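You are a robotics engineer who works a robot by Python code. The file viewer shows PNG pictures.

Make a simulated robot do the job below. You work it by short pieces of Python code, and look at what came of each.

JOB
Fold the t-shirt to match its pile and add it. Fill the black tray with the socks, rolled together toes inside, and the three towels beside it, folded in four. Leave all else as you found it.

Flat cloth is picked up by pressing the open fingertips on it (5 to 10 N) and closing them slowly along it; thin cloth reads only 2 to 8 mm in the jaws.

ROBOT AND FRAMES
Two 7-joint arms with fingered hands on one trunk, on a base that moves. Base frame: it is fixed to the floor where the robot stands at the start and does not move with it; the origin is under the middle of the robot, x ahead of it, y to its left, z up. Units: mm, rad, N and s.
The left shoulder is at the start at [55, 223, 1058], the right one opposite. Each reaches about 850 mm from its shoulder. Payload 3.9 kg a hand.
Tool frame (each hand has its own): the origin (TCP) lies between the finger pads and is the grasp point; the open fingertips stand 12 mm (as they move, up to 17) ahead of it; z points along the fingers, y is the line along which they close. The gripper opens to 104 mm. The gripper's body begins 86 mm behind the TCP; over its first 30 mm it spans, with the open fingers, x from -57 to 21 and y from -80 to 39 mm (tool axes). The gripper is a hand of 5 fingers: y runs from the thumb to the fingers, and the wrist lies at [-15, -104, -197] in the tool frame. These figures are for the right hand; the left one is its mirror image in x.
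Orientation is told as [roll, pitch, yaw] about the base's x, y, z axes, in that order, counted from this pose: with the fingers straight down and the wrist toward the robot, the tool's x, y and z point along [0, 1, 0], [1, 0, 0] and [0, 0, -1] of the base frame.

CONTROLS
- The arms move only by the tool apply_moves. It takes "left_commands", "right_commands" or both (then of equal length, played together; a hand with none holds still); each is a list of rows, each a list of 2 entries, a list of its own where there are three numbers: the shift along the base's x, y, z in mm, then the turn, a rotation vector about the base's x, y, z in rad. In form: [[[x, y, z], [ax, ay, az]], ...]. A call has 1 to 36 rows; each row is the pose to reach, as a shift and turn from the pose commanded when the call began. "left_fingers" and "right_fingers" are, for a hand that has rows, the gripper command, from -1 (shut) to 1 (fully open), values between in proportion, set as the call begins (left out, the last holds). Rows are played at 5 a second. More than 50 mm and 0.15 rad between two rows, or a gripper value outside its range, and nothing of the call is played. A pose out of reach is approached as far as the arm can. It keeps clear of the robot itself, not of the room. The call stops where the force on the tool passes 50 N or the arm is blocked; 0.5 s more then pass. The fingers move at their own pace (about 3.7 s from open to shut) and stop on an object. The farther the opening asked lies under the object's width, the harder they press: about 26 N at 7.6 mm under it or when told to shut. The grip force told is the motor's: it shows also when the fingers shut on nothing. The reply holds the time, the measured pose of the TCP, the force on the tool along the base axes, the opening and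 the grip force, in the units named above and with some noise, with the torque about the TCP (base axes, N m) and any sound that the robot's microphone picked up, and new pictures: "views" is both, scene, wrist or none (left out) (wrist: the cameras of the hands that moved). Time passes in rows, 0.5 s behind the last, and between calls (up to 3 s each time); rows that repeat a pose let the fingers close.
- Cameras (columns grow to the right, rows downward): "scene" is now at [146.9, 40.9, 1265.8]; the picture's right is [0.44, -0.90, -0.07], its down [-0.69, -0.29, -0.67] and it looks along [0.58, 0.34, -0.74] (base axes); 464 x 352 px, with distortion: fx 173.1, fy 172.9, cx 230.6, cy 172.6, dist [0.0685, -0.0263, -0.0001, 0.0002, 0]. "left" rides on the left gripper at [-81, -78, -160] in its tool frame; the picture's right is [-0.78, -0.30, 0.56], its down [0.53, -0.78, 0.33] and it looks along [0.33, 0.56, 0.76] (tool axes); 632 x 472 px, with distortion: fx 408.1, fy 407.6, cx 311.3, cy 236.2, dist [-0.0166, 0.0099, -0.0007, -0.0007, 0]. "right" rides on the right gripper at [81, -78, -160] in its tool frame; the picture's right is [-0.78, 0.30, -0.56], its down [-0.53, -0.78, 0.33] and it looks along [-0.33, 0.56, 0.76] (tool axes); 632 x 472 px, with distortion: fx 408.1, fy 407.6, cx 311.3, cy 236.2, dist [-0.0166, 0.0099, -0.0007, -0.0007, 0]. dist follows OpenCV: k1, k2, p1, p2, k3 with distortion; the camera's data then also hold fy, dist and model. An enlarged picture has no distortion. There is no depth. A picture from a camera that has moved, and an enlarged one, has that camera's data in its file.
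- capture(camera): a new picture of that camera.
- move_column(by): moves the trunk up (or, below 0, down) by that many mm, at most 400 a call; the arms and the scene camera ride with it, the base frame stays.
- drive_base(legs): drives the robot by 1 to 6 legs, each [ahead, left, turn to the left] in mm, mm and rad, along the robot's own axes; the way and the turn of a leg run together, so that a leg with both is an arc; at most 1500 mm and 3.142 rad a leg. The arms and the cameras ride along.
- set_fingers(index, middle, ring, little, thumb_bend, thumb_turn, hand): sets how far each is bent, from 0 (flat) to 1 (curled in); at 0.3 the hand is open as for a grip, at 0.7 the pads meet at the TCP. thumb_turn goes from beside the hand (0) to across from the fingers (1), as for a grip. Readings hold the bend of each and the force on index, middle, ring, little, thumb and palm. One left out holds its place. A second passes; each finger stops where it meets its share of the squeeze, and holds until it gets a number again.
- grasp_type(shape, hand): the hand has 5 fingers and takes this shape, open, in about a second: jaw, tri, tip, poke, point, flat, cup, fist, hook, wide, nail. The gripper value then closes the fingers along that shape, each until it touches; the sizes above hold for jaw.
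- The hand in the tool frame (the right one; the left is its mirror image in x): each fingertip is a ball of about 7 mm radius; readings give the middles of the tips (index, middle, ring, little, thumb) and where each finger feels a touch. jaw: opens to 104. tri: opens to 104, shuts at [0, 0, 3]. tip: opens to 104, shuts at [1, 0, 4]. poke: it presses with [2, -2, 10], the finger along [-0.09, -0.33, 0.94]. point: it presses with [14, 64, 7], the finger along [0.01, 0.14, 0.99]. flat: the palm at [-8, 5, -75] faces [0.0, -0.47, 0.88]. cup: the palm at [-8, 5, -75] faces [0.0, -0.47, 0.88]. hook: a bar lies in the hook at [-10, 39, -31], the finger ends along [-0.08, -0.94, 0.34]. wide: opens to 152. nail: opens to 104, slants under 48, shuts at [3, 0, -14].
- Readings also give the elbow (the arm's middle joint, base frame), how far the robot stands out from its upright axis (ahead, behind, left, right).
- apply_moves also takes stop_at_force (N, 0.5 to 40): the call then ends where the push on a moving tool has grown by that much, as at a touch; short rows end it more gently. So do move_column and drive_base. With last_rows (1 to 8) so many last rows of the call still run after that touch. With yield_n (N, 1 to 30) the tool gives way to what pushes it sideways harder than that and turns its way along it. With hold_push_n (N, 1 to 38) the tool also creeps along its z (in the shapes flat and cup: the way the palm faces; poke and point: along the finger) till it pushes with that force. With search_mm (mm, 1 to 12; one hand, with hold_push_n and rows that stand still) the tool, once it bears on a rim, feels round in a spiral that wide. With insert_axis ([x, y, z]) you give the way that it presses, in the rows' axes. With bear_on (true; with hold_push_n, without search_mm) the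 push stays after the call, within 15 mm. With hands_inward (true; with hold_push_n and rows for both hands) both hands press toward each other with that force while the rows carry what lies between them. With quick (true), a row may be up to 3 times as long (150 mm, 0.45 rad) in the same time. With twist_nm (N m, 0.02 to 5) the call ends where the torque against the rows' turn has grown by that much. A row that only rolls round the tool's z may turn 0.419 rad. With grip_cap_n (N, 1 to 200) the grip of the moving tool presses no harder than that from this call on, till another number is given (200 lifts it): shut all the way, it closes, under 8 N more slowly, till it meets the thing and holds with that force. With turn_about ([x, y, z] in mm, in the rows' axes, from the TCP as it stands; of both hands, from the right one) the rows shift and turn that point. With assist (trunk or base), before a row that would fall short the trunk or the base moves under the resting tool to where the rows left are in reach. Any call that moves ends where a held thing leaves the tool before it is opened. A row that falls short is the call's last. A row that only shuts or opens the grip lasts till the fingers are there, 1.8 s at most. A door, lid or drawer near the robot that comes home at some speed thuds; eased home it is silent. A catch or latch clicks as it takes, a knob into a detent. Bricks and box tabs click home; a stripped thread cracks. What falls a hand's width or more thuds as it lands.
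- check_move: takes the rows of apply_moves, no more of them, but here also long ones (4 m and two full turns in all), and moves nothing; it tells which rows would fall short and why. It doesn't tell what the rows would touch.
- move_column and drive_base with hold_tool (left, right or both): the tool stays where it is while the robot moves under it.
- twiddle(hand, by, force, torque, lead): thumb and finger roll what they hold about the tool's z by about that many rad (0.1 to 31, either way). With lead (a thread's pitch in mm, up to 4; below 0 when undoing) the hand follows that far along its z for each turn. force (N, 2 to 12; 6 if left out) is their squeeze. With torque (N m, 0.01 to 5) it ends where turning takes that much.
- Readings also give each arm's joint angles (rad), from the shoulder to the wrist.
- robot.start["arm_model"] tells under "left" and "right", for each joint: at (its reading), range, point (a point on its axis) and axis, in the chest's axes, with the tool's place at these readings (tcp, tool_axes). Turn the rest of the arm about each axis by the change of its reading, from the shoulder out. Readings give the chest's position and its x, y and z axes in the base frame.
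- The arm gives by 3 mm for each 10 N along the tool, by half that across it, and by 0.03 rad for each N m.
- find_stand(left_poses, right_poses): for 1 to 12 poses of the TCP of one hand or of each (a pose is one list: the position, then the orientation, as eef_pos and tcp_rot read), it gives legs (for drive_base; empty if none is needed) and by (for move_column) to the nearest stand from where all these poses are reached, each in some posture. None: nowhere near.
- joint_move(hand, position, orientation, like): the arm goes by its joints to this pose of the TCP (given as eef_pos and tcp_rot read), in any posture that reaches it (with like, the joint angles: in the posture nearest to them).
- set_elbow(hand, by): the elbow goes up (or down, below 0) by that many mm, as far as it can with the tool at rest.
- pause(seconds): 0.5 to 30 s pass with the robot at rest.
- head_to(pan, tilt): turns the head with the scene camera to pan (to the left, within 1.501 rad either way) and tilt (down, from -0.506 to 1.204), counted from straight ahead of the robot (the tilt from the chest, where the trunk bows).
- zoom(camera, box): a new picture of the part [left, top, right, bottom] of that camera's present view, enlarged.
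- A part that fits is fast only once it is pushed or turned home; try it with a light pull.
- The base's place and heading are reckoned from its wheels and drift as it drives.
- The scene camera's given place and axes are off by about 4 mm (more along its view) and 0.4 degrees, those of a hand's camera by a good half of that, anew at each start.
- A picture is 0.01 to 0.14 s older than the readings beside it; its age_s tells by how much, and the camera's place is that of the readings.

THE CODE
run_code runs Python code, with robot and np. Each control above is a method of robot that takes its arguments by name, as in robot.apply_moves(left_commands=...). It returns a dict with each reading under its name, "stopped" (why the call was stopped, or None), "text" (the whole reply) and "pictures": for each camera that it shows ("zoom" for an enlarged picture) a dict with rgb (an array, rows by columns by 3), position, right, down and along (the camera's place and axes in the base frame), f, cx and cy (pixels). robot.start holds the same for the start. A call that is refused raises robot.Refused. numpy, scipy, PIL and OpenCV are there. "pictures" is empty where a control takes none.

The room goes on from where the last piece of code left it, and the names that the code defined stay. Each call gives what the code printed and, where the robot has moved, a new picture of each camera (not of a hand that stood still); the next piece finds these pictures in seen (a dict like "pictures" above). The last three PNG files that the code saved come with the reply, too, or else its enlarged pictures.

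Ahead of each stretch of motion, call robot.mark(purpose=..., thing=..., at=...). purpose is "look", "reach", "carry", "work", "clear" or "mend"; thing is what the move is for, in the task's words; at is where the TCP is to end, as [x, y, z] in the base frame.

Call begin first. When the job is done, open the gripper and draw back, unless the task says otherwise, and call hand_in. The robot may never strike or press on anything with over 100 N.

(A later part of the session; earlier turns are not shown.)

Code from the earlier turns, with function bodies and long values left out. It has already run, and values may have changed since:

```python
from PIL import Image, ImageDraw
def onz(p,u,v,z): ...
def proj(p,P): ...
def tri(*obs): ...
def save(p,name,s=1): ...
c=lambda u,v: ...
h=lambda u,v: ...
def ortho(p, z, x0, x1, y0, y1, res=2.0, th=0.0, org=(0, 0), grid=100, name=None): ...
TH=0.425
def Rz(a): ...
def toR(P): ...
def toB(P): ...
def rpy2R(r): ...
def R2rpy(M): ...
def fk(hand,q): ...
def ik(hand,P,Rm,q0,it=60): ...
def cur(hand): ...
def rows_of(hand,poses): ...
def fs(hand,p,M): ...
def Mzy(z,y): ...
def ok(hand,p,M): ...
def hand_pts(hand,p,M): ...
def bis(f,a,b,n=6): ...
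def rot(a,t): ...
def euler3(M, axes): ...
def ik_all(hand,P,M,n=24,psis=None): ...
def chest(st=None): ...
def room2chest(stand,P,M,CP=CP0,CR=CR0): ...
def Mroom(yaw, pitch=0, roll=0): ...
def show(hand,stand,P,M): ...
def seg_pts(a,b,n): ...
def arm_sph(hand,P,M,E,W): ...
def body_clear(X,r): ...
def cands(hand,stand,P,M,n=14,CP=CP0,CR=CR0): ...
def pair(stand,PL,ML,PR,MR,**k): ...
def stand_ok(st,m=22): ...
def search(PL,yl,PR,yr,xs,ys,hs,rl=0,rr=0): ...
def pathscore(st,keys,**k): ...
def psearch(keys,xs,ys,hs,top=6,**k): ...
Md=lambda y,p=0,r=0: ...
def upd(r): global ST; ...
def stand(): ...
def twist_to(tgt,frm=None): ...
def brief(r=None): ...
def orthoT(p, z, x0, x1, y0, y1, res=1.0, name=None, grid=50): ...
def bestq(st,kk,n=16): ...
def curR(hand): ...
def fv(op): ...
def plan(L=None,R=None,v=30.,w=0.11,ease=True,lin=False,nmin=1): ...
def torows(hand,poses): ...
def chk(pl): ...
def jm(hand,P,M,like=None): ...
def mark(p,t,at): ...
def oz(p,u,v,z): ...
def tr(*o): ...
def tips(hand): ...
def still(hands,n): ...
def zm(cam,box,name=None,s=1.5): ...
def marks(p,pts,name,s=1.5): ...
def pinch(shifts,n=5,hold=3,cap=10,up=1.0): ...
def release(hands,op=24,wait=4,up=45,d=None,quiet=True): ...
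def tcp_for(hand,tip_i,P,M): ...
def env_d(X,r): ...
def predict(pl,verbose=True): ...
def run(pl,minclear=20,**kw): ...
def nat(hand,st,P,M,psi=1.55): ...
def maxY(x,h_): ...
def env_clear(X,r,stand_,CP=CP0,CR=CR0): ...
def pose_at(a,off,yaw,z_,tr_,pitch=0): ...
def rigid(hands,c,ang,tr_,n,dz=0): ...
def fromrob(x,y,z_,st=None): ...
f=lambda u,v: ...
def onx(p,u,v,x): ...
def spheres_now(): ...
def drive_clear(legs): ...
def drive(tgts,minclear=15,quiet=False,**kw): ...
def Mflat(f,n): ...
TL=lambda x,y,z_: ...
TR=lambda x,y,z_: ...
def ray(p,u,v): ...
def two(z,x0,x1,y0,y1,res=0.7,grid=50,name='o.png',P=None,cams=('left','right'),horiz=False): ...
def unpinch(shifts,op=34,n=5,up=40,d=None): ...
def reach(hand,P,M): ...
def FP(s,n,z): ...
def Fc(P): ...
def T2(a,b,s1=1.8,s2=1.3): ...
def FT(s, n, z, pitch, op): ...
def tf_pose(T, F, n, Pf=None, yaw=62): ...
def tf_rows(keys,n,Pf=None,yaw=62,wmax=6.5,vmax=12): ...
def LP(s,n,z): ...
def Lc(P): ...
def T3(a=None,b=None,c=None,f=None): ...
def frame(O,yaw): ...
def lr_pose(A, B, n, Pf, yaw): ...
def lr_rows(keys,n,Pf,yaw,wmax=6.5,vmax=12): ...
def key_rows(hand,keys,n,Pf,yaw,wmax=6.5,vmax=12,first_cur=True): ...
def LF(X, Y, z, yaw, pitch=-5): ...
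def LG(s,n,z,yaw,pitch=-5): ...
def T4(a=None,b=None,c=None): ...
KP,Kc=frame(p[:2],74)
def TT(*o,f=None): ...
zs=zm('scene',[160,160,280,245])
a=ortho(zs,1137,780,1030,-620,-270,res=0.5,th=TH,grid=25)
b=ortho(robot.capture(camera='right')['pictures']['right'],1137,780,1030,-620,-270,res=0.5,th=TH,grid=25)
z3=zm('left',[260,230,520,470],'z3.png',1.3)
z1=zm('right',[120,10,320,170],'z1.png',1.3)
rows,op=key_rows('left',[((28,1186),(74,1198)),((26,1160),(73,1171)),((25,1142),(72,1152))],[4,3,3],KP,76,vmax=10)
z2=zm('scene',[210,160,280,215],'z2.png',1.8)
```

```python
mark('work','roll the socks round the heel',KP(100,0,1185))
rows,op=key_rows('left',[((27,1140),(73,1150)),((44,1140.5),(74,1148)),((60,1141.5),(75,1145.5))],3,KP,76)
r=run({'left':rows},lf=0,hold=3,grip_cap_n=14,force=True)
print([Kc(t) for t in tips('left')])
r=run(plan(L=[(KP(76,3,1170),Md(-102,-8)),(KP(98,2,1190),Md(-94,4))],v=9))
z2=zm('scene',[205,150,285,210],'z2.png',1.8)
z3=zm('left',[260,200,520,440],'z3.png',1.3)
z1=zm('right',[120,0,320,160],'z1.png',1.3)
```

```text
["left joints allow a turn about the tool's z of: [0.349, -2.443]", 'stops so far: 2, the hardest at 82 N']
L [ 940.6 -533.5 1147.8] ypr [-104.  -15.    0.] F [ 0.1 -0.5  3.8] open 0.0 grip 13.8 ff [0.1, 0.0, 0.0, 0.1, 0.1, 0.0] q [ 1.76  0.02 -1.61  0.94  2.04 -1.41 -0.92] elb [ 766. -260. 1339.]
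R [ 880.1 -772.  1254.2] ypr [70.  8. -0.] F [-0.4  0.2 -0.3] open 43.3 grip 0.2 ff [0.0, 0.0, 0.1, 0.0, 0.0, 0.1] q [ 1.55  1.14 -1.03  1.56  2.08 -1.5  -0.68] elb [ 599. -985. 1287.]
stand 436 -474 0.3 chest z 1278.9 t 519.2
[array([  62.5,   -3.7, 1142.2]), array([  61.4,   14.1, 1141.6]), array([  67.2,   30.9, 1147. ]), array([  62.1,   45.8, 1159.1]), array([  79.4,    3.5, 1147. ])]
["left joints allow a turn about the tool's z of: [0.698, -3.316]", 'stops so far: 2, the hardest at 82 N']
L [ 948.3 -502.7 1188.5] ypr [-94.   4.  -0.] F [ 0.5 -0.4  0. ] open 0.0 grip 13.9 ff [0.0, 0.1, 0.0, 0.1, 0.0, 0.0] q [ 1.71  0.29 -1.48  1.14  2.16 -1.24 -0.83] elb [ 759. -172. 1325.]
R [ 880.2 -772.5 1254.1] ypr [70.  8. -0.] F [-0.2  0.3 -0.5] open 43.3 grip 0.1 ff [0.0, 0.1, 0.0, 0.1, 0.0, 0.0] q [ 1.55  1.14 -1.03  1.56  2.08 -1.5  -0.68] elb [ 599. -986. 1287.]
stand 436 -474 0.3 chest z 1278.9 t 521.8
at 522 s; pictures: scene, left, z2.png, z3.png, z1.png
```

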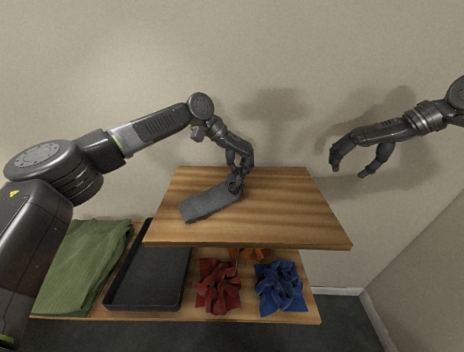

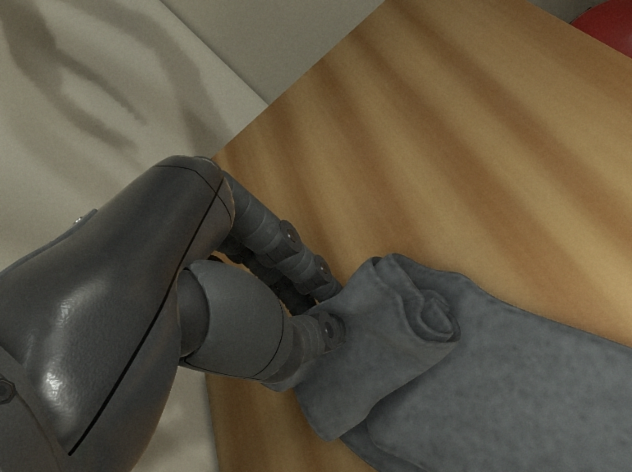

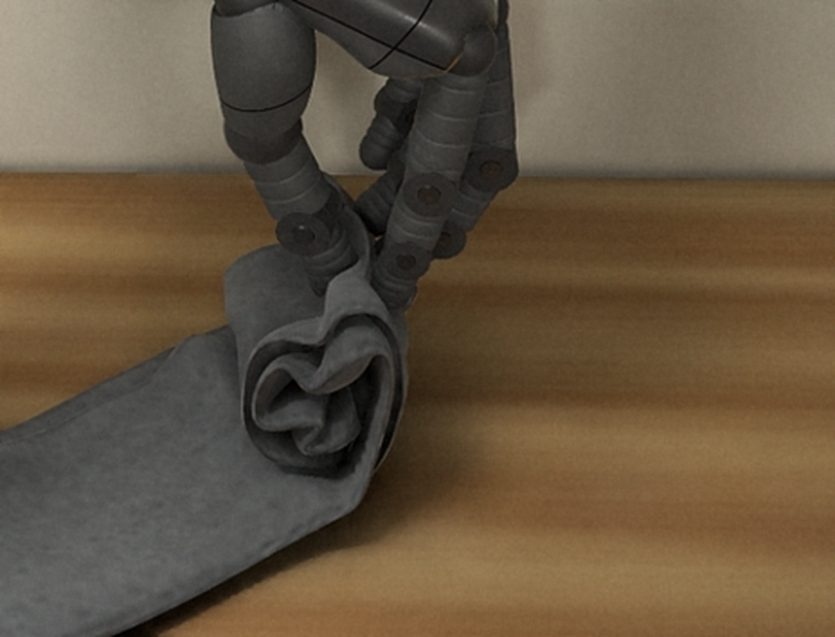

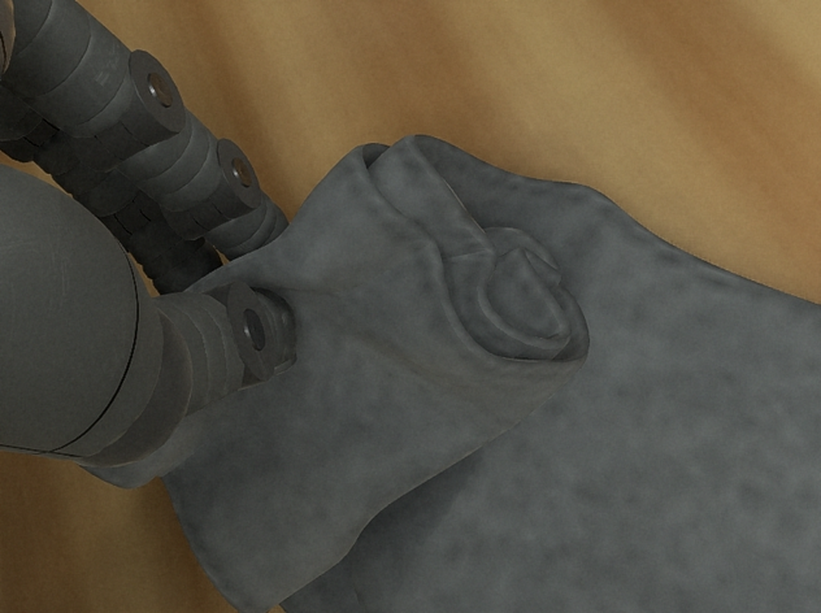

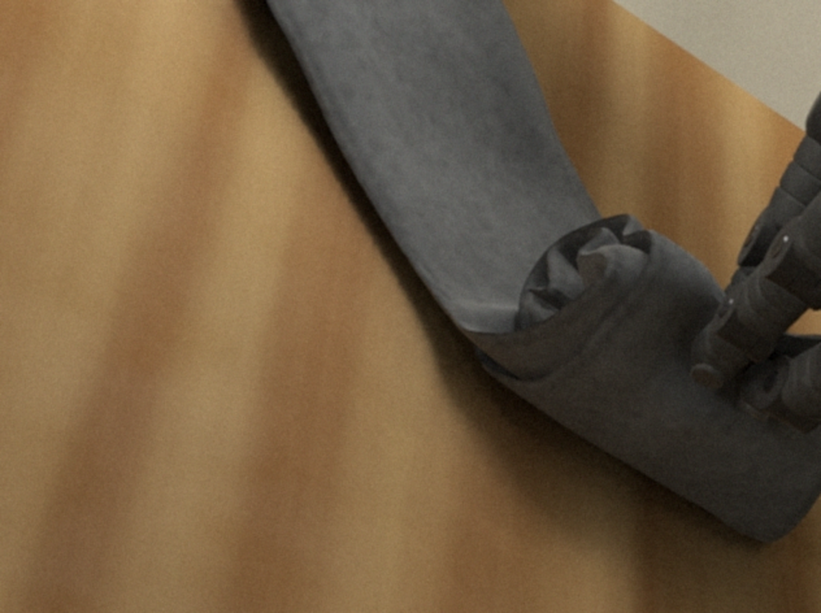

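```python
pl=plan(L=[((934,-474,1187),Md(-78,18)),((915,-451,1176),Md(-65,28)),((903,-436,1163),Md(-58,33))],v=8,w=0.1)
predict(pl)
r=run(pl)
z2=zm('scene',[185,155,265,215],'z2.png',1.8)
z3=zm('left',[260,170,520,410],'z3.png',1.3)
z1=zm('right',[120,0,320,160],'z1.png',1.3)
```

```text
pred left {} elbow end [ 657.   -4. 1294.] q [ 1.64  0.92 -1.69  2.03  1.31 -0.29  0.29]
["left joints allow a turn about the tool's z of: [0.0, 0.0]", 'stops so far: 2, the hardest at 82 N']
L [ 902.8 -436.  1162.8] ypr [-58.  33.   0.] F [ 1.3 -0.4  1.3] open 0.0 grip 14.0 ff [0.0, 0.1, 0.1, 0.0, 0.0, 0.0] q [ 1.66  0.91 -1.7   2.02  1.3  -0.3   0.31] elb [ 658.   -1. 1295.]
R [ 880.1 -771.8 1254.2] ypr [70.  8. -0.] F [-0.2  0.1 -0.5] open 43.3 grip 0.0 ff [0.1, 0.0, 0.0, 0.1, 0.0, 0.0] q [ 1.55  1.14 -1.03  1.56  2.08 -1.5  -0.68] elb [ 599. -985. 1286.]
stand 436 -474 0.3 chest z 1278.1 t 525.4
at 525 s; pictures: scene, left, z2.png, z3.png, z1.png
```

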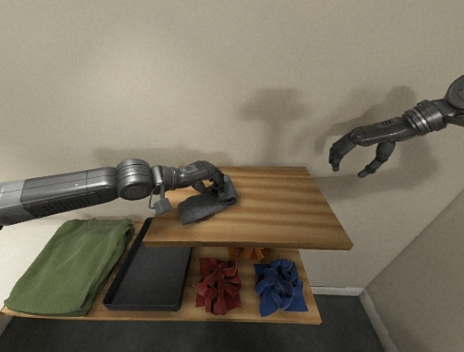

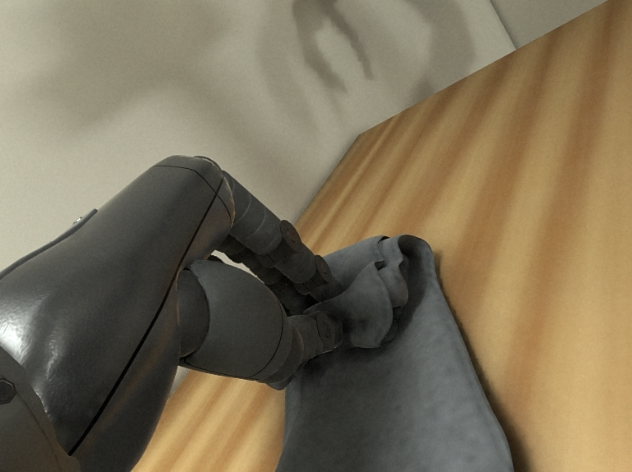

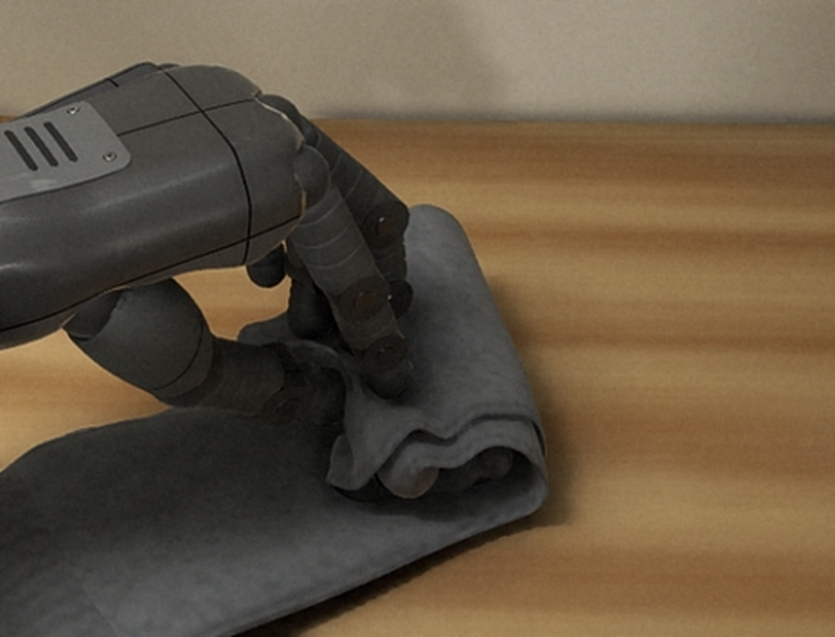

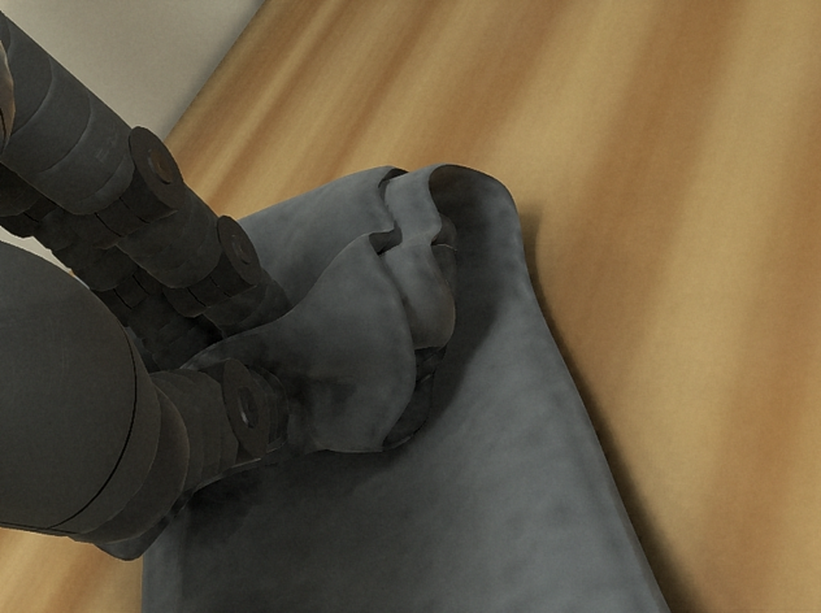

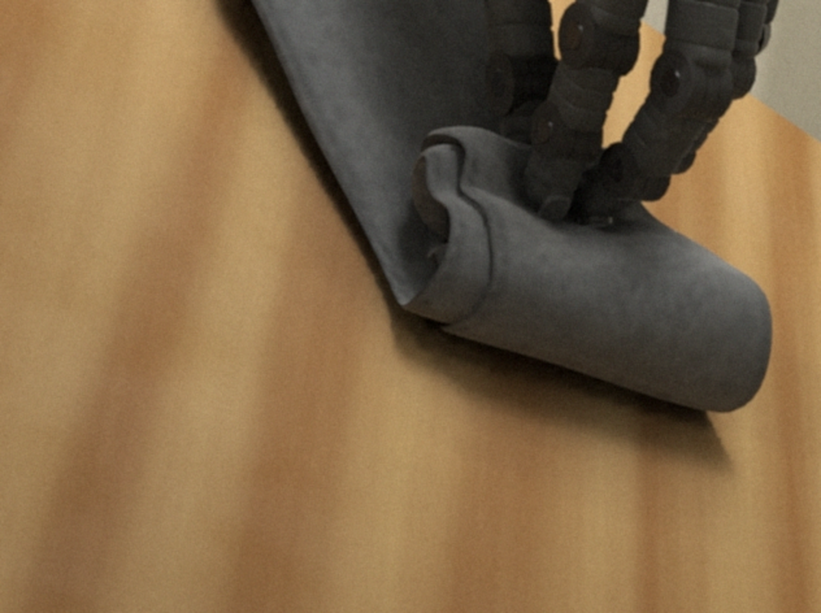

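```python
KP,Kc=frame((903,-436),121)
print('rear near',TT((z2,547/1.8,495/1.8),(z1,402/1.3,303/1.3),(z3,512/1.3,205/1.3)))
print('rear far',TT((z2,445/1.8,210/1.8),(z1,755/1.3,390/1.3)))
print('nose near',TT((z2,330/1.8,482/1.8),(z3,385/1.3,448/1.3)))
for z in (1150,1160): print('far nose',Kc(oz(z2,240/1.8,332/1.8,z)))
zs=zm('scene',[160,160,280,245])
a=ortho(zs,1137,780,1030,-560,-270,res=0.5,th=TH,grid=25)
b=ortho(robot.capture(camera='right')['pictures']['right'],1137,780,1030,-560,-270,res=0.5,th=TH,grid=25)
Image.fromarray(np.hstack([a,b])).save('o.png')
print([Kc(t) for t in tips('left')])
```

```text
rear near (array([ 875.4, -491.3, 1139.7]), array([ -33.2,  -52.1, 1139.7]), [3.4, 3.0, 0.4])
rear far (array([ 987.9, -461.4, 1151.6]), array([ -65.5,   59.7, 1151.6]), [7.0, 7.0])
nose near (array([ 879.2, -430. , 1143.6]), array([  17.4,  -17.3, 1143.6]), [1.3, 1.3])
far nose [  13.8   49.7 1150. ]
far nose [  18.2   38.3 1160. ]
[array([  -7.6,   -6.1, 1161.8]), array([  -9.8,   11.3, 1163.2]), array([  -0.1,   27.5, 1162.2]), array([   5.4,   42.2, 1174.5]), array([   6.3,    1.6, 1155. ])]
at 525 s; pictures: o.png
```

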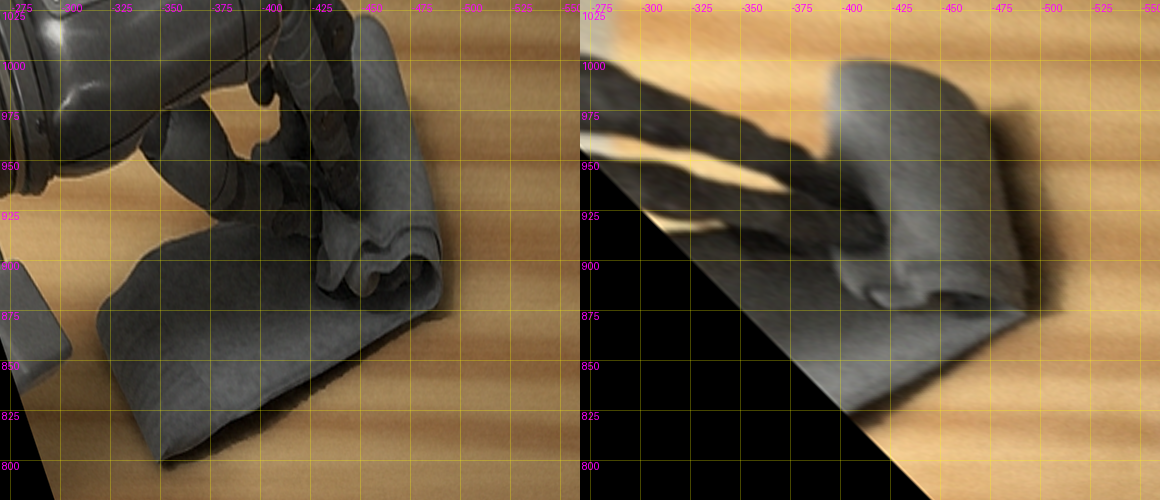

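```python
r=run(plan(L=[(KP(8,-11,1163),Md(-56,32))],v=6),quiet=True)
KP,Kc=frame(KP(8,-11,0)[:2],121)
mark('reach','roll of socks',KP(-42,4,1195))
rows,op=key_rows('left',[((-9,1162),(6,1155)),((-10,1163),(15,1157)),((-12,1166),(25,1165)),((-22,1184),(20,1192)),((-68,1192),(-20,1203))],[0,0,0,2,4],KP,[124,124,123,120,116],vmax=14)
print(len(rows),op)
r=run({'left':rows},lf=op)
z2=zm('scene',[185,155,265,215],'z2.png',1.8)
z3=zm('left',[240,230,520,470],'z3.png',1.3)
z1=zm('right',[120,0,320,160],'z1.png',1.3)
```

```text
11 34.64428900898052
["left joints allow a turn about the tool's z of: [1.222, -2.443]", 'stops so far: 2, the hardest at 82 N']
L [ 915.8 -472.  1201. ] ypr [-64. -13.   0.] F [0.3 0.3 0.1] open 34.8 grip 0.1 ff [0.0, 0.0, 0.0, 0.1, 0.0, 0.0] q [ 1.93  0.34 -1.67  1.41  1.92 -1.23 -0.05] elb [ 739. -158. 1389.]
R [ 880.2 -772.4 1254. ] ypr [70.  8. -0.] F [-0.2 -0.  -0.4] open 43.3 grip 0.0 ff [0.1, 0.1, 0.0, 0.0, 0.0, 0.0] q [ 1.55  1.14 -1.03  1.56  2.08 -1.5  -0.68] elb [ 599. -986. 1287.]
stand 436 -474 0.3 chest z 1279.4 t 529.2
at 529 s; pictures: scene, left, z2.png, z3.png, z1.png
```

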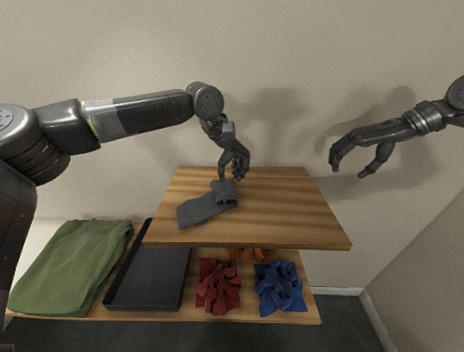

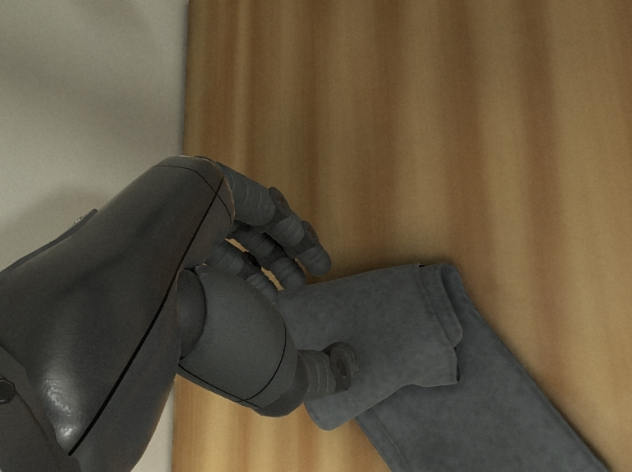

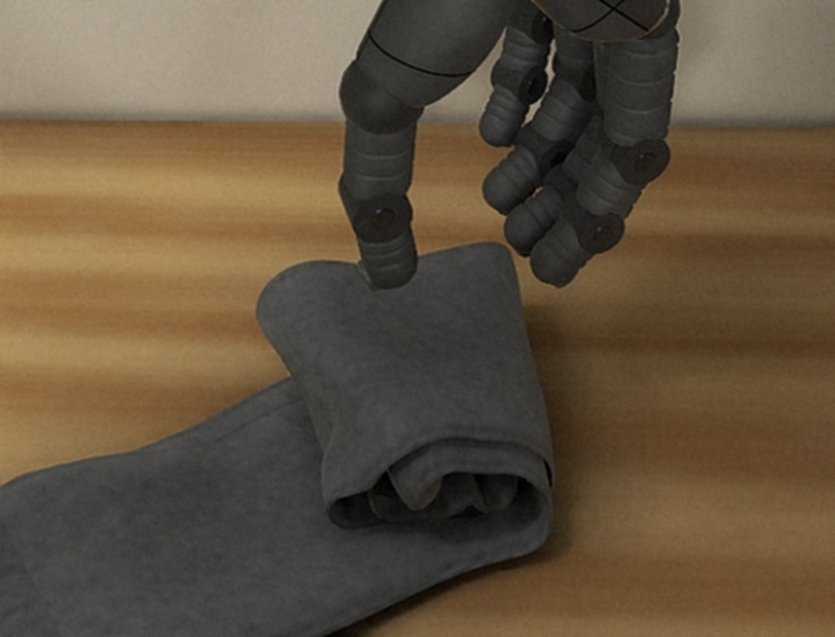

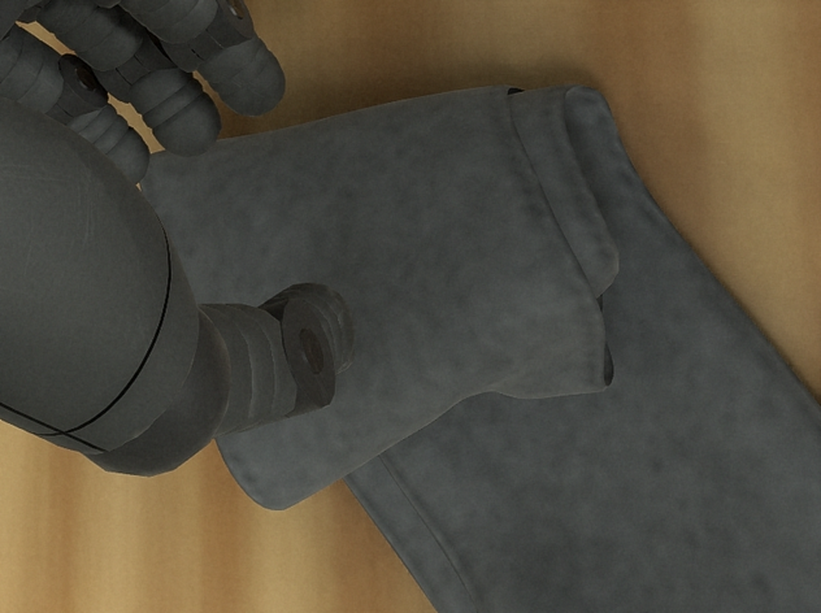

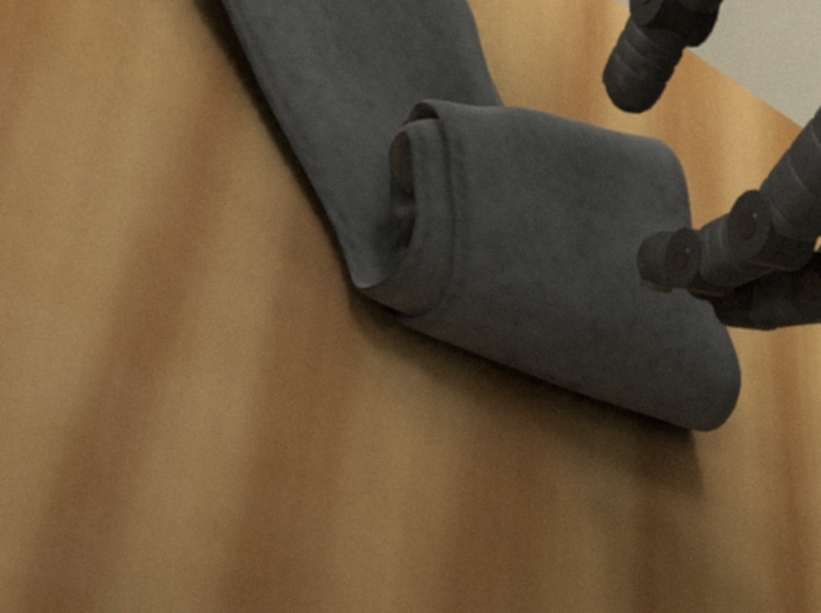

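```python
print('rear near',TT((z2,550/1.8,535/1.8),(z1,358/1.3,290/1.3),(z3,602/1.3,92/1.3)))
print('rear far',TT((z2,512/1.8,250/1.8),(z1,730/1.3,415/1.3)))
print('nose near',TT((z2,329/1.8,512/1.8),(z3,611/1.3,380/1.3)))
print('nose far',TT((z2,260/1.8,305/1.8),(z3,280/1.3,508/1.3)))
print('top near',TT((z2,450/1.8,436/1.8),(z1,455/1.3,215/1.3)))
ortho(seen['left'],1150,780,1030,-560,-300,res=0.4,th=TH,grid=25,name='o.png');
zs=zm('scene',[160,160,280,245]);print('cuff',[Kc(oz(zs,u,v,1137)) for u,v in ((0,0),)])
ortho(zs,1137,780,1030,-560,-300,res=0.4,th=TH,grid=25,name='o2.png');
```

```text
rear near (array([ 863.5, -493.2, 1138.3]), array([ -36.7,  -52.3, 1138.3]), [3.3, 2.7, 1.1])
rear far (array([ 973.9, -483.9, 1151.6]), array([ -85.6,   47.1, 1151.6]), [3.7, 3.7])
nose near (array([ 864.1, -433.5, 1150.6]), array([  14.2,  -21.1, 1150.6]), [1.0, 1.0])
nose far (array([ 928.7, -408.8, 1170.1]), array([   2.1,   47. , 1170.1]), [0.3, 0.3])
top near (array([ 883.6, -466.2, 1154.7]), array([ -23.9,  -21.2, 1154.7]), [4.5, 4.5])
cuff [array([  89.1,  355.3, 1137. ])]
at 529 s; pictures: o.png, o2.png
```

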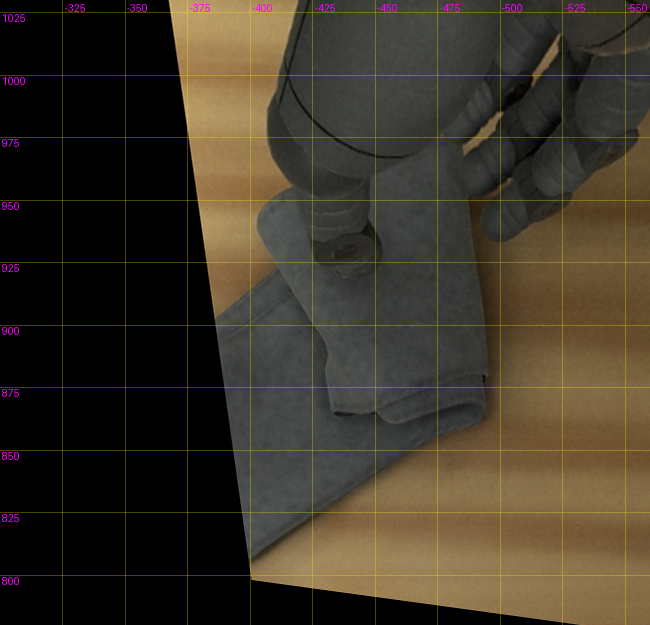

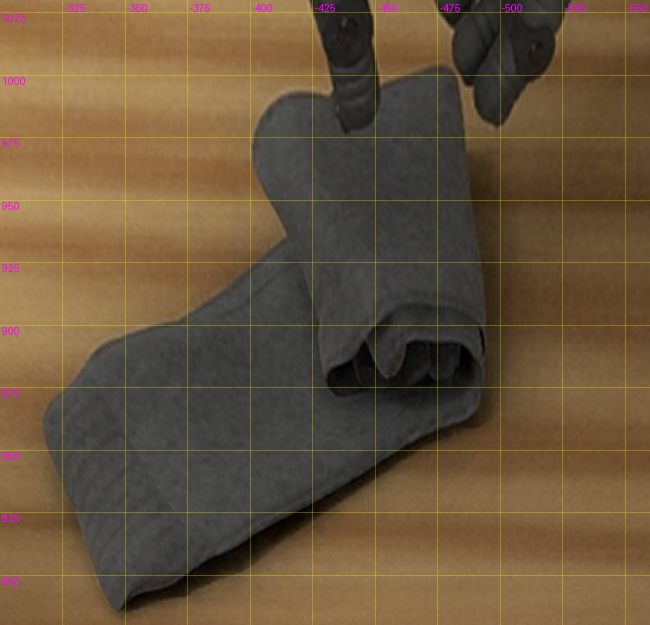

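```python
KP,Kc=frame((916,-490),100)
print([Kc(t) for t in tips('left')])
rows,op=key_rows('left',[((0,0),(1,1)),((-14,1166),(34,1178)),((-14,1142),(34,1154))],[0,-2,-2],KP,100,vmax=10)
r=run({'left':rows},quiet=True)
r=run(still(['left'],3),hold_push_n=3,force=True)
print([Kc(t) for t in tips('left')])
z2=zm('scene',[185,155,265,215],'z2.png',1.8)
```

```text
[array([  -5.4,    3.5, 1192.3]), array([  -1.9,   20.1, 1191.1]), array([   2.7,   36.8, 1194. ]), array([   1.1,   52. , 1206.5]), array([  42.7,   -4.4, 1203.6])]
["left joints allow a turn about the tool's z of: [1.222, -2.793]", 'stops so far: 2, the hardest at 82 N']
L [ 912.3 -480.4 1151.1] ypr [-80. -14.   0.] F [-0.   0.7  1.7] open 33.7 grip 0.0 ff [0.0, 0.0, 0.1, 0.0, 0.0, 0.1] q [ 1.81  0.3  -1.66  1.38  1.93 -1.23 -0.35] elb [ 753. -168. 1354.]
R [ 880.  -772.1 1254.2] ypr [70.  8. -0.] F [ 0.   0.  -0.4] open 43.3 grip 0.1 ff [0.0, 0.0, 0.0, 0.0, 0.1, 0.0] q [ 1.55  1.14 -1.03  1.56  2.08 -1.5  -0.68] elb [ 599. -986. 1287.]
stand 436 -474 0.3 chest z 1279.4 t 531.8
[array([ -12.2,   -7.8, 1142.1]), array([ -13.5,    9. , 1140.8]), array([ -13.7,   26.4, 1143.7]), array([ -19.6,   40.5, 1156.1]), array([  35.1,   -1.6, 1154.2])]
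at 532 s; pictures: scene, left, z2.png
```

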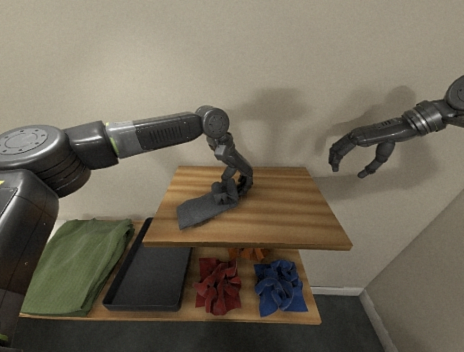

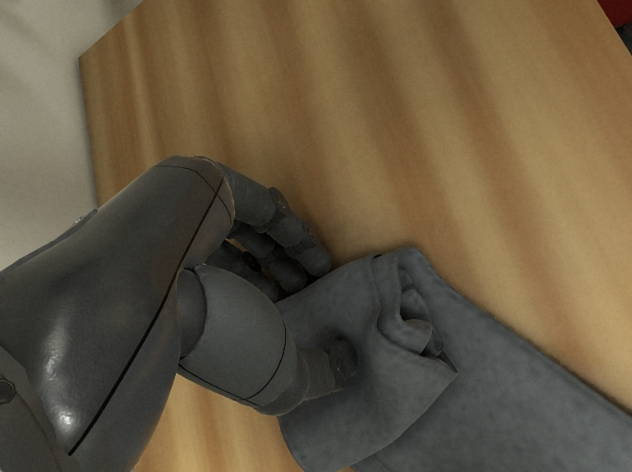

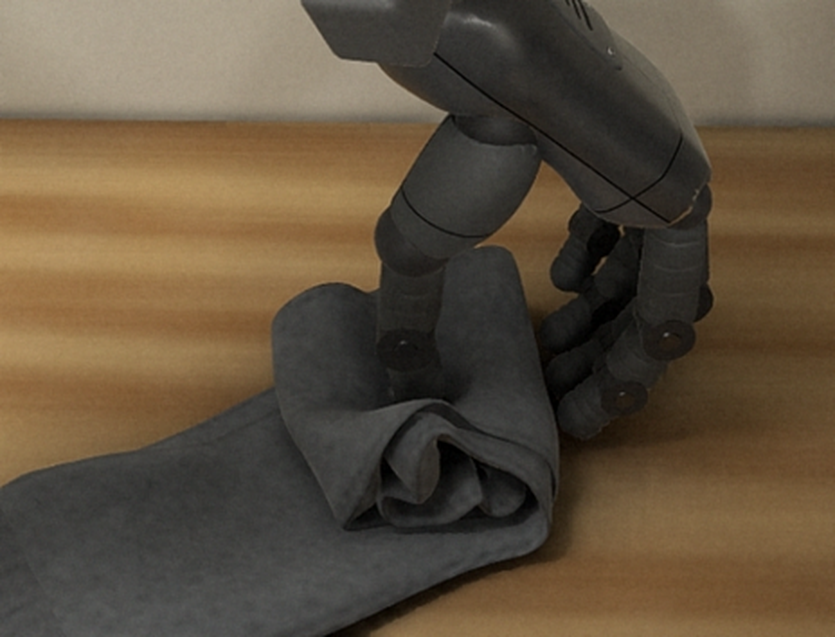

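```python
mark('work','roll the socks onto the cuffs',(842,-354,1166))
rows,op=key_rows('left',[((-13,1141),(35,1154)),((3,1141),(36,1152)),((19,1142),(37,1149))],-2,KP,100)
r=run({'left':rows},lf=0,hold=3,grip_cap_n=14,force=True)
print([Kc(t) for t in tips('left')])
r=run(plan(L=[(KP(42,-4,1174),Md(-76,-10)),((883,-418,1196),Md(-66,4))],v=9))
z2=zm('scene',[170,150,260,217],'z2.png',1.8)
z3=zm('left',[260,200,520,440],'z3.png',1.3)
```

```text
["left joints allow a turn about the tool's z of: [1.047, -2.618]", 'stops so far: 2, the hardest at 82 N']
L [ 909.5 -465.1 1149.5] ypr [-80. -21.   0.] F [ 0.  -0.4  4.4] open 0.0 grip 13.4 ff [0.0, 0.1, 0.1, 0.0, 0.1, 0.1] q [ 1.84  0.27 -1.69  1.35  1.92 -1.32 -0.35] elb [ 753. -179. 1363.]
R [ 880.1 -772.3 1254.2] ypr [70.  8. -0.] F [-0.1 -0.  -0.4] open 43.3 grip 0.1 ff [0.1, 0.0, 0.1, 0.0, 0.0, 0.0] q [ 1.55  1.14 -1.03  1.56  2.08 -1.5  -0.68] elb [ 599. -986. 1287.]
stand 436 -474 0.3 chest z 1279.4 t 534.2
[array([  27.8,  -12.3, 1147. ]), array([  23.5,    8. , 1144.8]), array([  24.5,   25.9, 1149.6]), array([  20. ,   40.8, 1160.5]), array([  44.2,   -2.1, 1151. ])]
["left joints allow a turn about the tool's z of: [2.618, -3.491]", 'stops so far: 2, the hardest at 82 N']
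L [ 882.3 -417.4 1194.8] ypr [-66.   4.   0.] F [ 0.1  0.4 -0.3] open 0.0 grip 14.2 ff [0.1, 0.0, 0.1, 0.0, 0.0, 0.0] q [ 1.84  0.73 -1.59  1.81  1.86 -0.96 -0.08] elb [ 691.  -45. 1348.]
R [ 880.1 -772.  1254.2] ypr [70.  8. -0.] F [-0.1  0.2 -0.2] open 43.3 grip 0.1 ff [0.1, 0.0, 0.0, 0.1, 0.0, 0.0] q [ 1.55  1.14 -1.03  1.56  2.08 -1.5  -0.68] elb [ 599. -986. 1287.]
stand 436 -474 0.3 chest z 1279.2 t 537.5
at 538 s; pictures: scene, left, z2.png, z3.png
```

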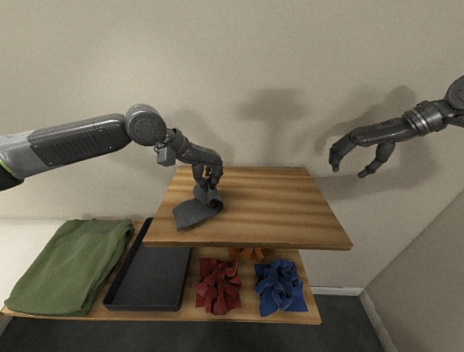

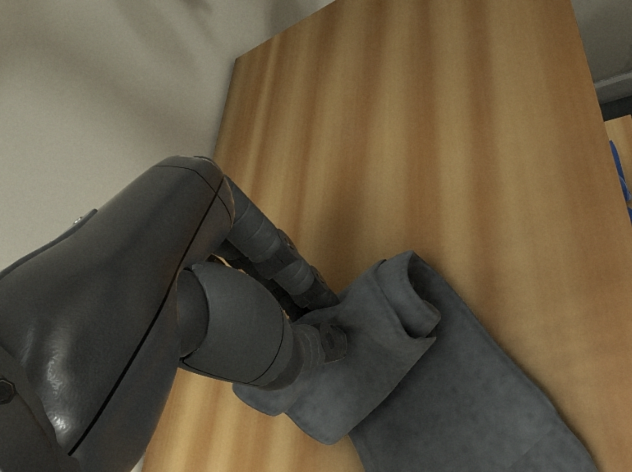

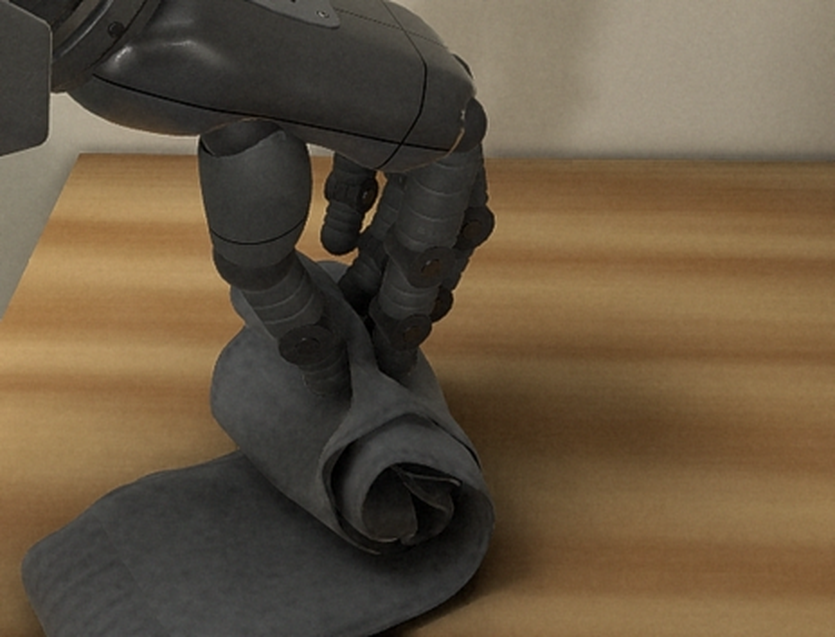

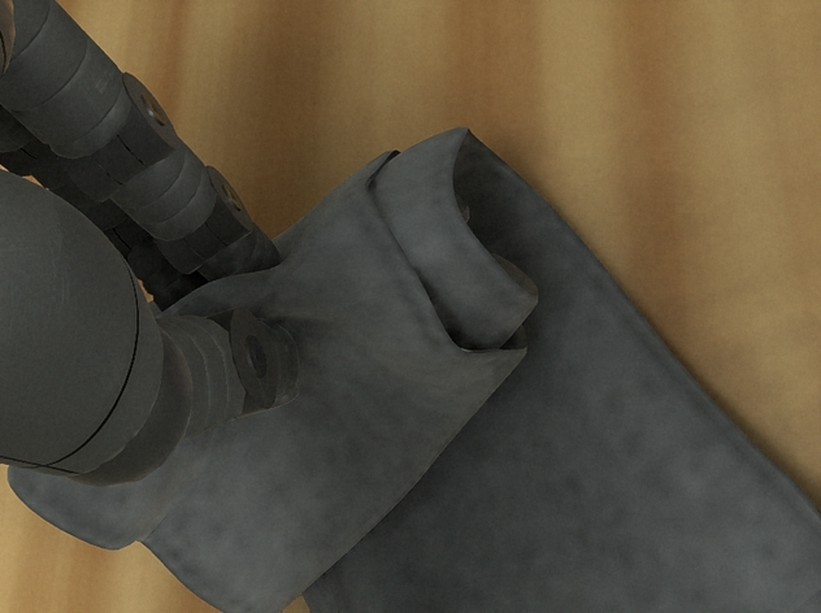

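```python
pl=plan(L=[((860,-386,1190),Md(-62,18)),((843,-364,1178),Md(-60,27)),((835,-352,1168),Md(-60,30))],v=8,w=0.1)
predict(pl)
r=run(pl)
z2=zm('scene',[145,165,235,232],'z2.png',1.8)
z3=zm('left',[240,170,520,420],'z3.png',1.3)
```

```text
pred left {} elbow end [ 562.   54. 1283.] q [ 1.59  1.26 -1.57  2.22  1.8  -0.42 -0.23]
["left joints allow a turn about the tool's z of: [0.0, 0.0]", 'stops so far: 2, the hardest at 82 N']
L [ 835.9 -351.6 1168.2] ypr [-60.  30.  -0.] F [ 0.7 -0.6  0.6] open 0.0 grip 14.4 ff [0.0, 0.1, 0.0, 0.1, 0.0, 0.1] q [ 1.57  1.25 -1.54  2.22  1.78 -0.44 -0.21] elb [ 563.   56. 1280.]
R [ 879.8 -771.4 1254.5] ypr [70.  8. -0.] F [ 0.1 -0.  -0.2] open 43.3 grip 0.0 ff [0.0, 0.0, 0.1, 0.0, 0.1, 0.0] q [ 1.55  1.14 -1.03  1.56  2.08 -1.5  -0.68] elb [ 599. -985. 1287.]
stand 436 -474 0.3 chest z 1279.1 t 541.2
at 541 s; pictures: scene, left, z2.png, z3.png
```

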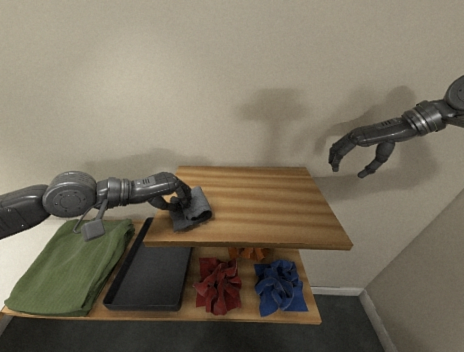

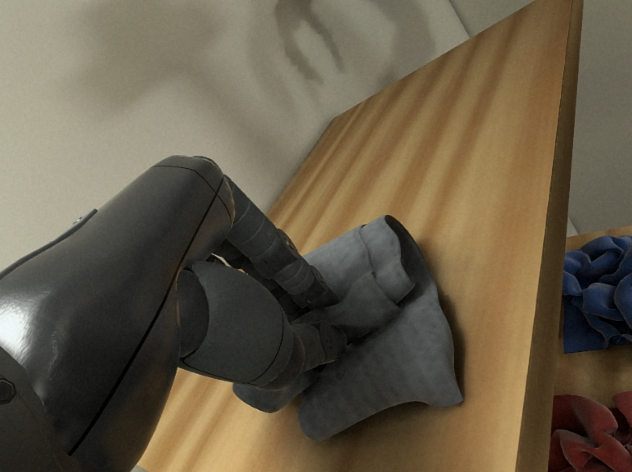

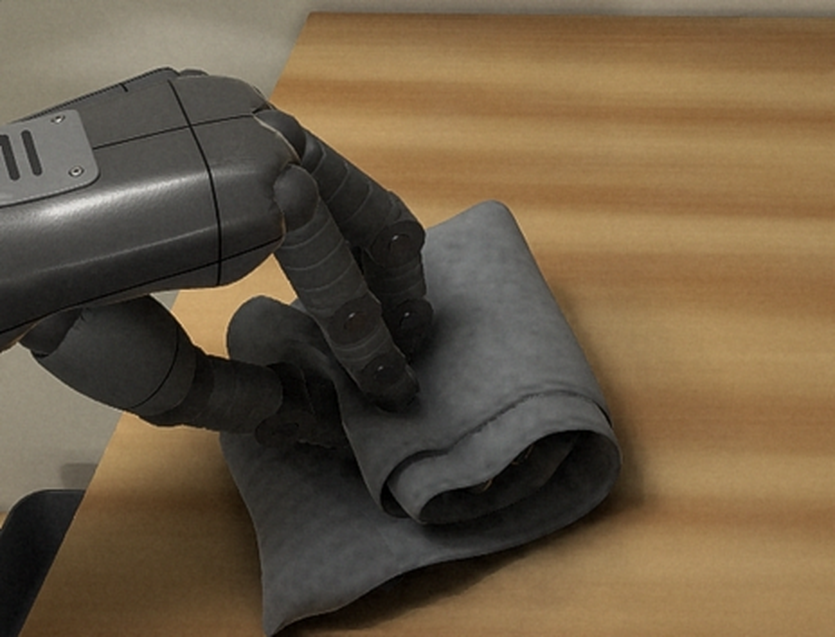

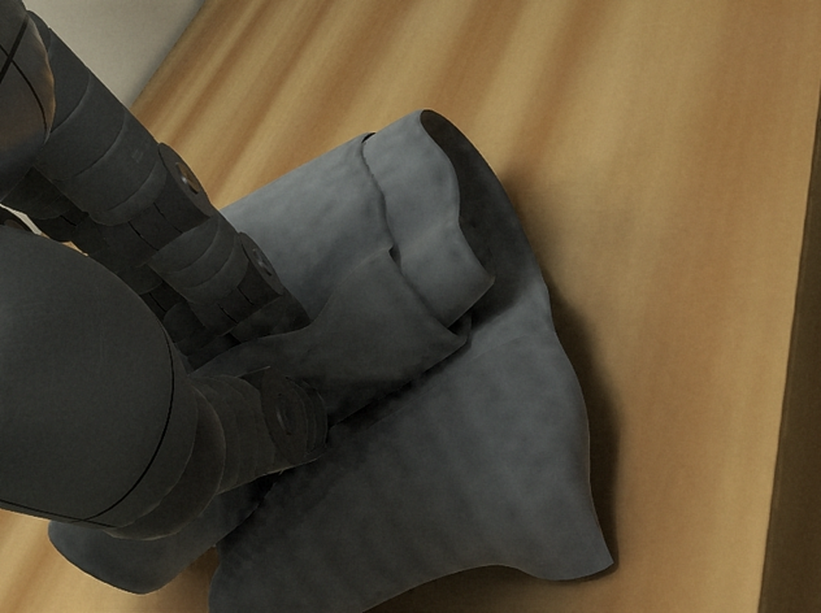

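```python
p,M=curR('left')
KP,Kc=frame(p[:2],120)
print([Kc(t) for t in tips('left')])
mark('reach','rolled socks',KP(-15,2,1205))
rows,op=key_rows('left',[((-9,1167),(6,1160)),((-10,1168),(15,1162)),((-12,1171),(25,1170)),((-26,1190),(26,1196)),((-66,1204),(34,1208))],[0,0,0,1,2],KP,120,vmax=14)
print(len(rows),op)
r=run({'left':rows},lf=op)
z2=zm('scene',[150,170,240,237],'z2.png',1.8)
z3=zm('left',[240,210,540,470],'z3.png',1.3)
```

```text
[array([  -3.8,   -1.9, 1166.2]), array([  -5.2,   12. , 1164.9]), array([  -0.8,   28. , 1169.3]), array([   4.9,   42.9, 1179.5]), array([  10.6,    3. , 1156.9])]
16 85.47996802557444
["left joints allow a turn about the tool's z of: [2.793, -3.316]", 'stops so far: 2, the hardest at 82 N']
L [ 845.3 -364.5 1209.9] ypr [-60.  -2.   0.] F [ 0.3 -0.3 -0.3] open 85.5 grip 0.1 ff [0.0, 0.1, 0.0, 0.0, 0.0, 0.0] q [ 1.92  0.86 -1.58  1.94  1.84 -1.12  0.07] elb [ 658.  -14. 1359.]
R [ 880.1 -771.9 1254.2] ypr [70.  8. -0.] F [-0.1  0.4 -0.2] open 43.3 grip 0.1 ff [0.0, 0.0, 0.0, 0.0, 0.1, 0.0] q [ 1.55  1.14 -1.03  1.56  2.08 -1.5  -0.68] elb [ 599. -986. 1287.]
stand 436 -474 0.3 chest z 1279.4 t 545.3
at 545 s; pictures: scene, left, z2.png, z3.png
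```

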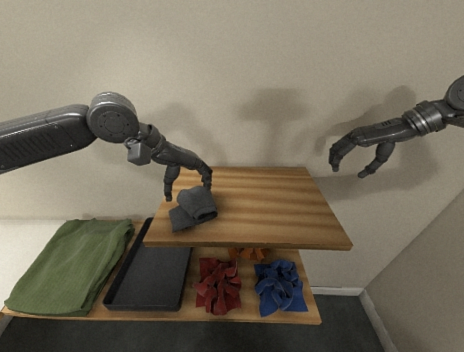

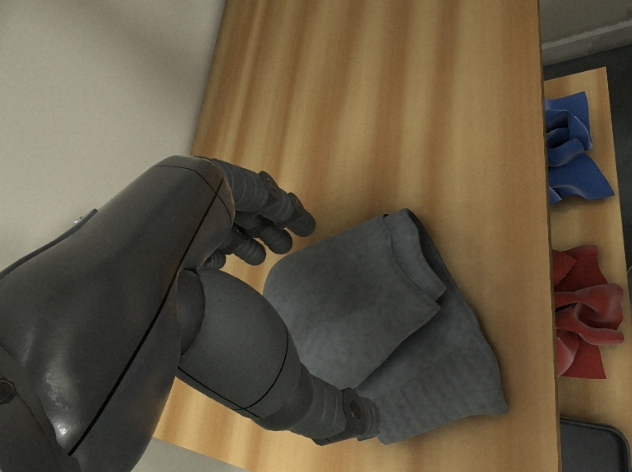

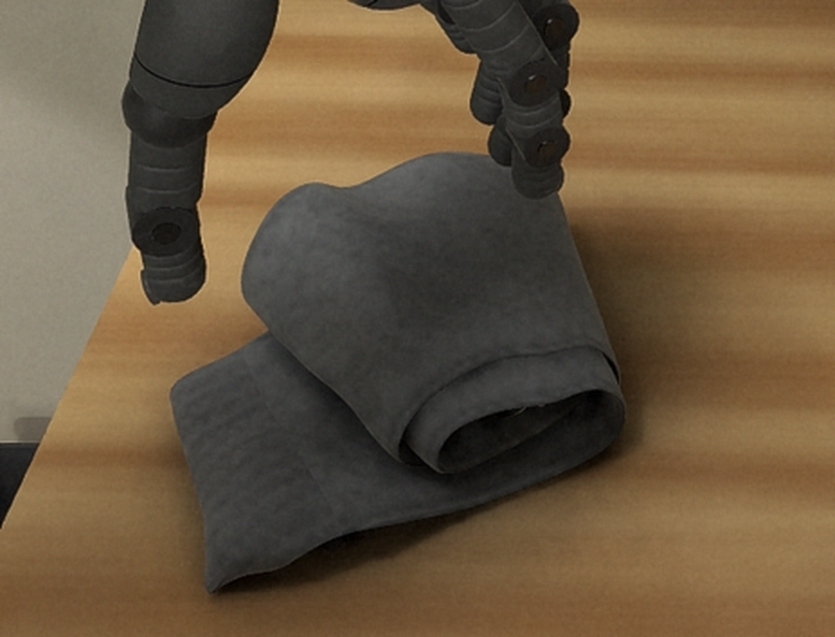

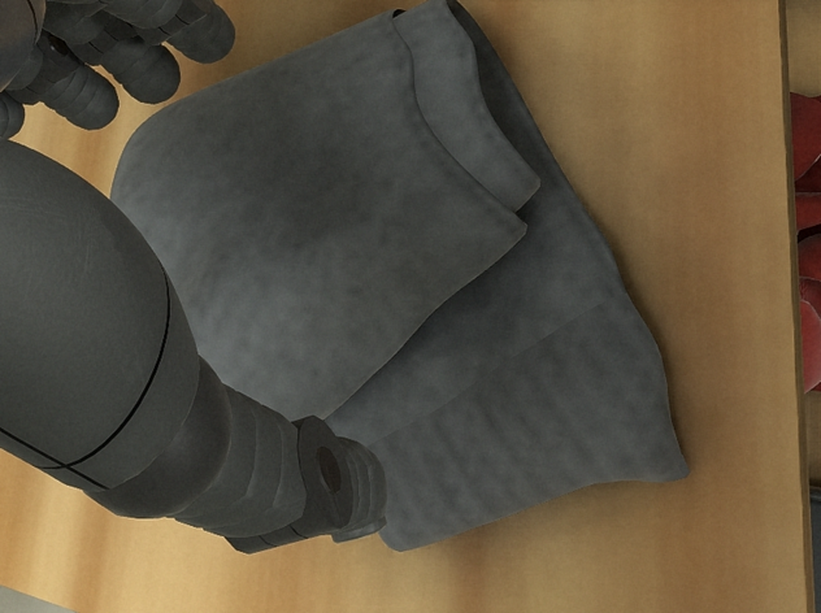

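```python
print('rear near',TT((z2,623/1.8,400/1.8),(z3,450/1.3,0/1.3)))
print('nose near',TT((z2,402/1.8,455/1.8),(z3,525/1.3,232/1.3)))
print('cuff near',TT((z2,211/1.8,590/1.8),(z3,688/1.3,472/1.3)))
print('cuff far',TT((z2,172/1.8,388/1.8),(z3,397/1.3,549/1.3)))
print('rear far',TT((z2,520/1.8,160/1.8),(z3,150/1.3,118/1.3)))
for z in (1155,1170): print('nose far',Kc(oz(z2,245/1.8,280/1.8,z)))
ortho(seen['left'],1155,760,980,-480,-270,res=0.3,th=TH,grid=25,name='o.png');
zt=zm('scene',[90,205,320,330],'z1.png',1.9)
for u,v in ((104,307),(184,312),(193,249),(147,219)): print(oz(seen['scene'],u,v,859))
```

```text
rear near (array([ 828.9, -434.8, 1152.3]), array([ -68.5,  -47.6, 1152.3]), [1.7, 1.7])
nose near (array([ 807.6, -375.5, 1154. ]), array([  -6.5,  -36.4, 1154. ]), [1.8, 1.8])
cuff near (array([ 777.1, -328.6, 1137.4]), array([  49.3,  -39.4, 1137.4]), [1.3, 1.3])
cuff far (array([ 835.4, -303.8, 1150.4]), array([  41.7,   23.5, 1150.4]), [1.4, 1.4])
rear far (array([ 901.8, -399.1, 1179. ]), array([ -74.1,   33.4, 1179. ]), [2.1, 2.1])
nose far [  10.3   52.  1155. ]
nose far [  12.3   35.4 1170. ]
[720.6 -88.5 859. ]
[ 706.7 -332.7  859. ]
[ 902.9 -322.   859. ]
[1051.3  -82.7  859. ]
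at 545 s; pictures: o.png, z1.png
```

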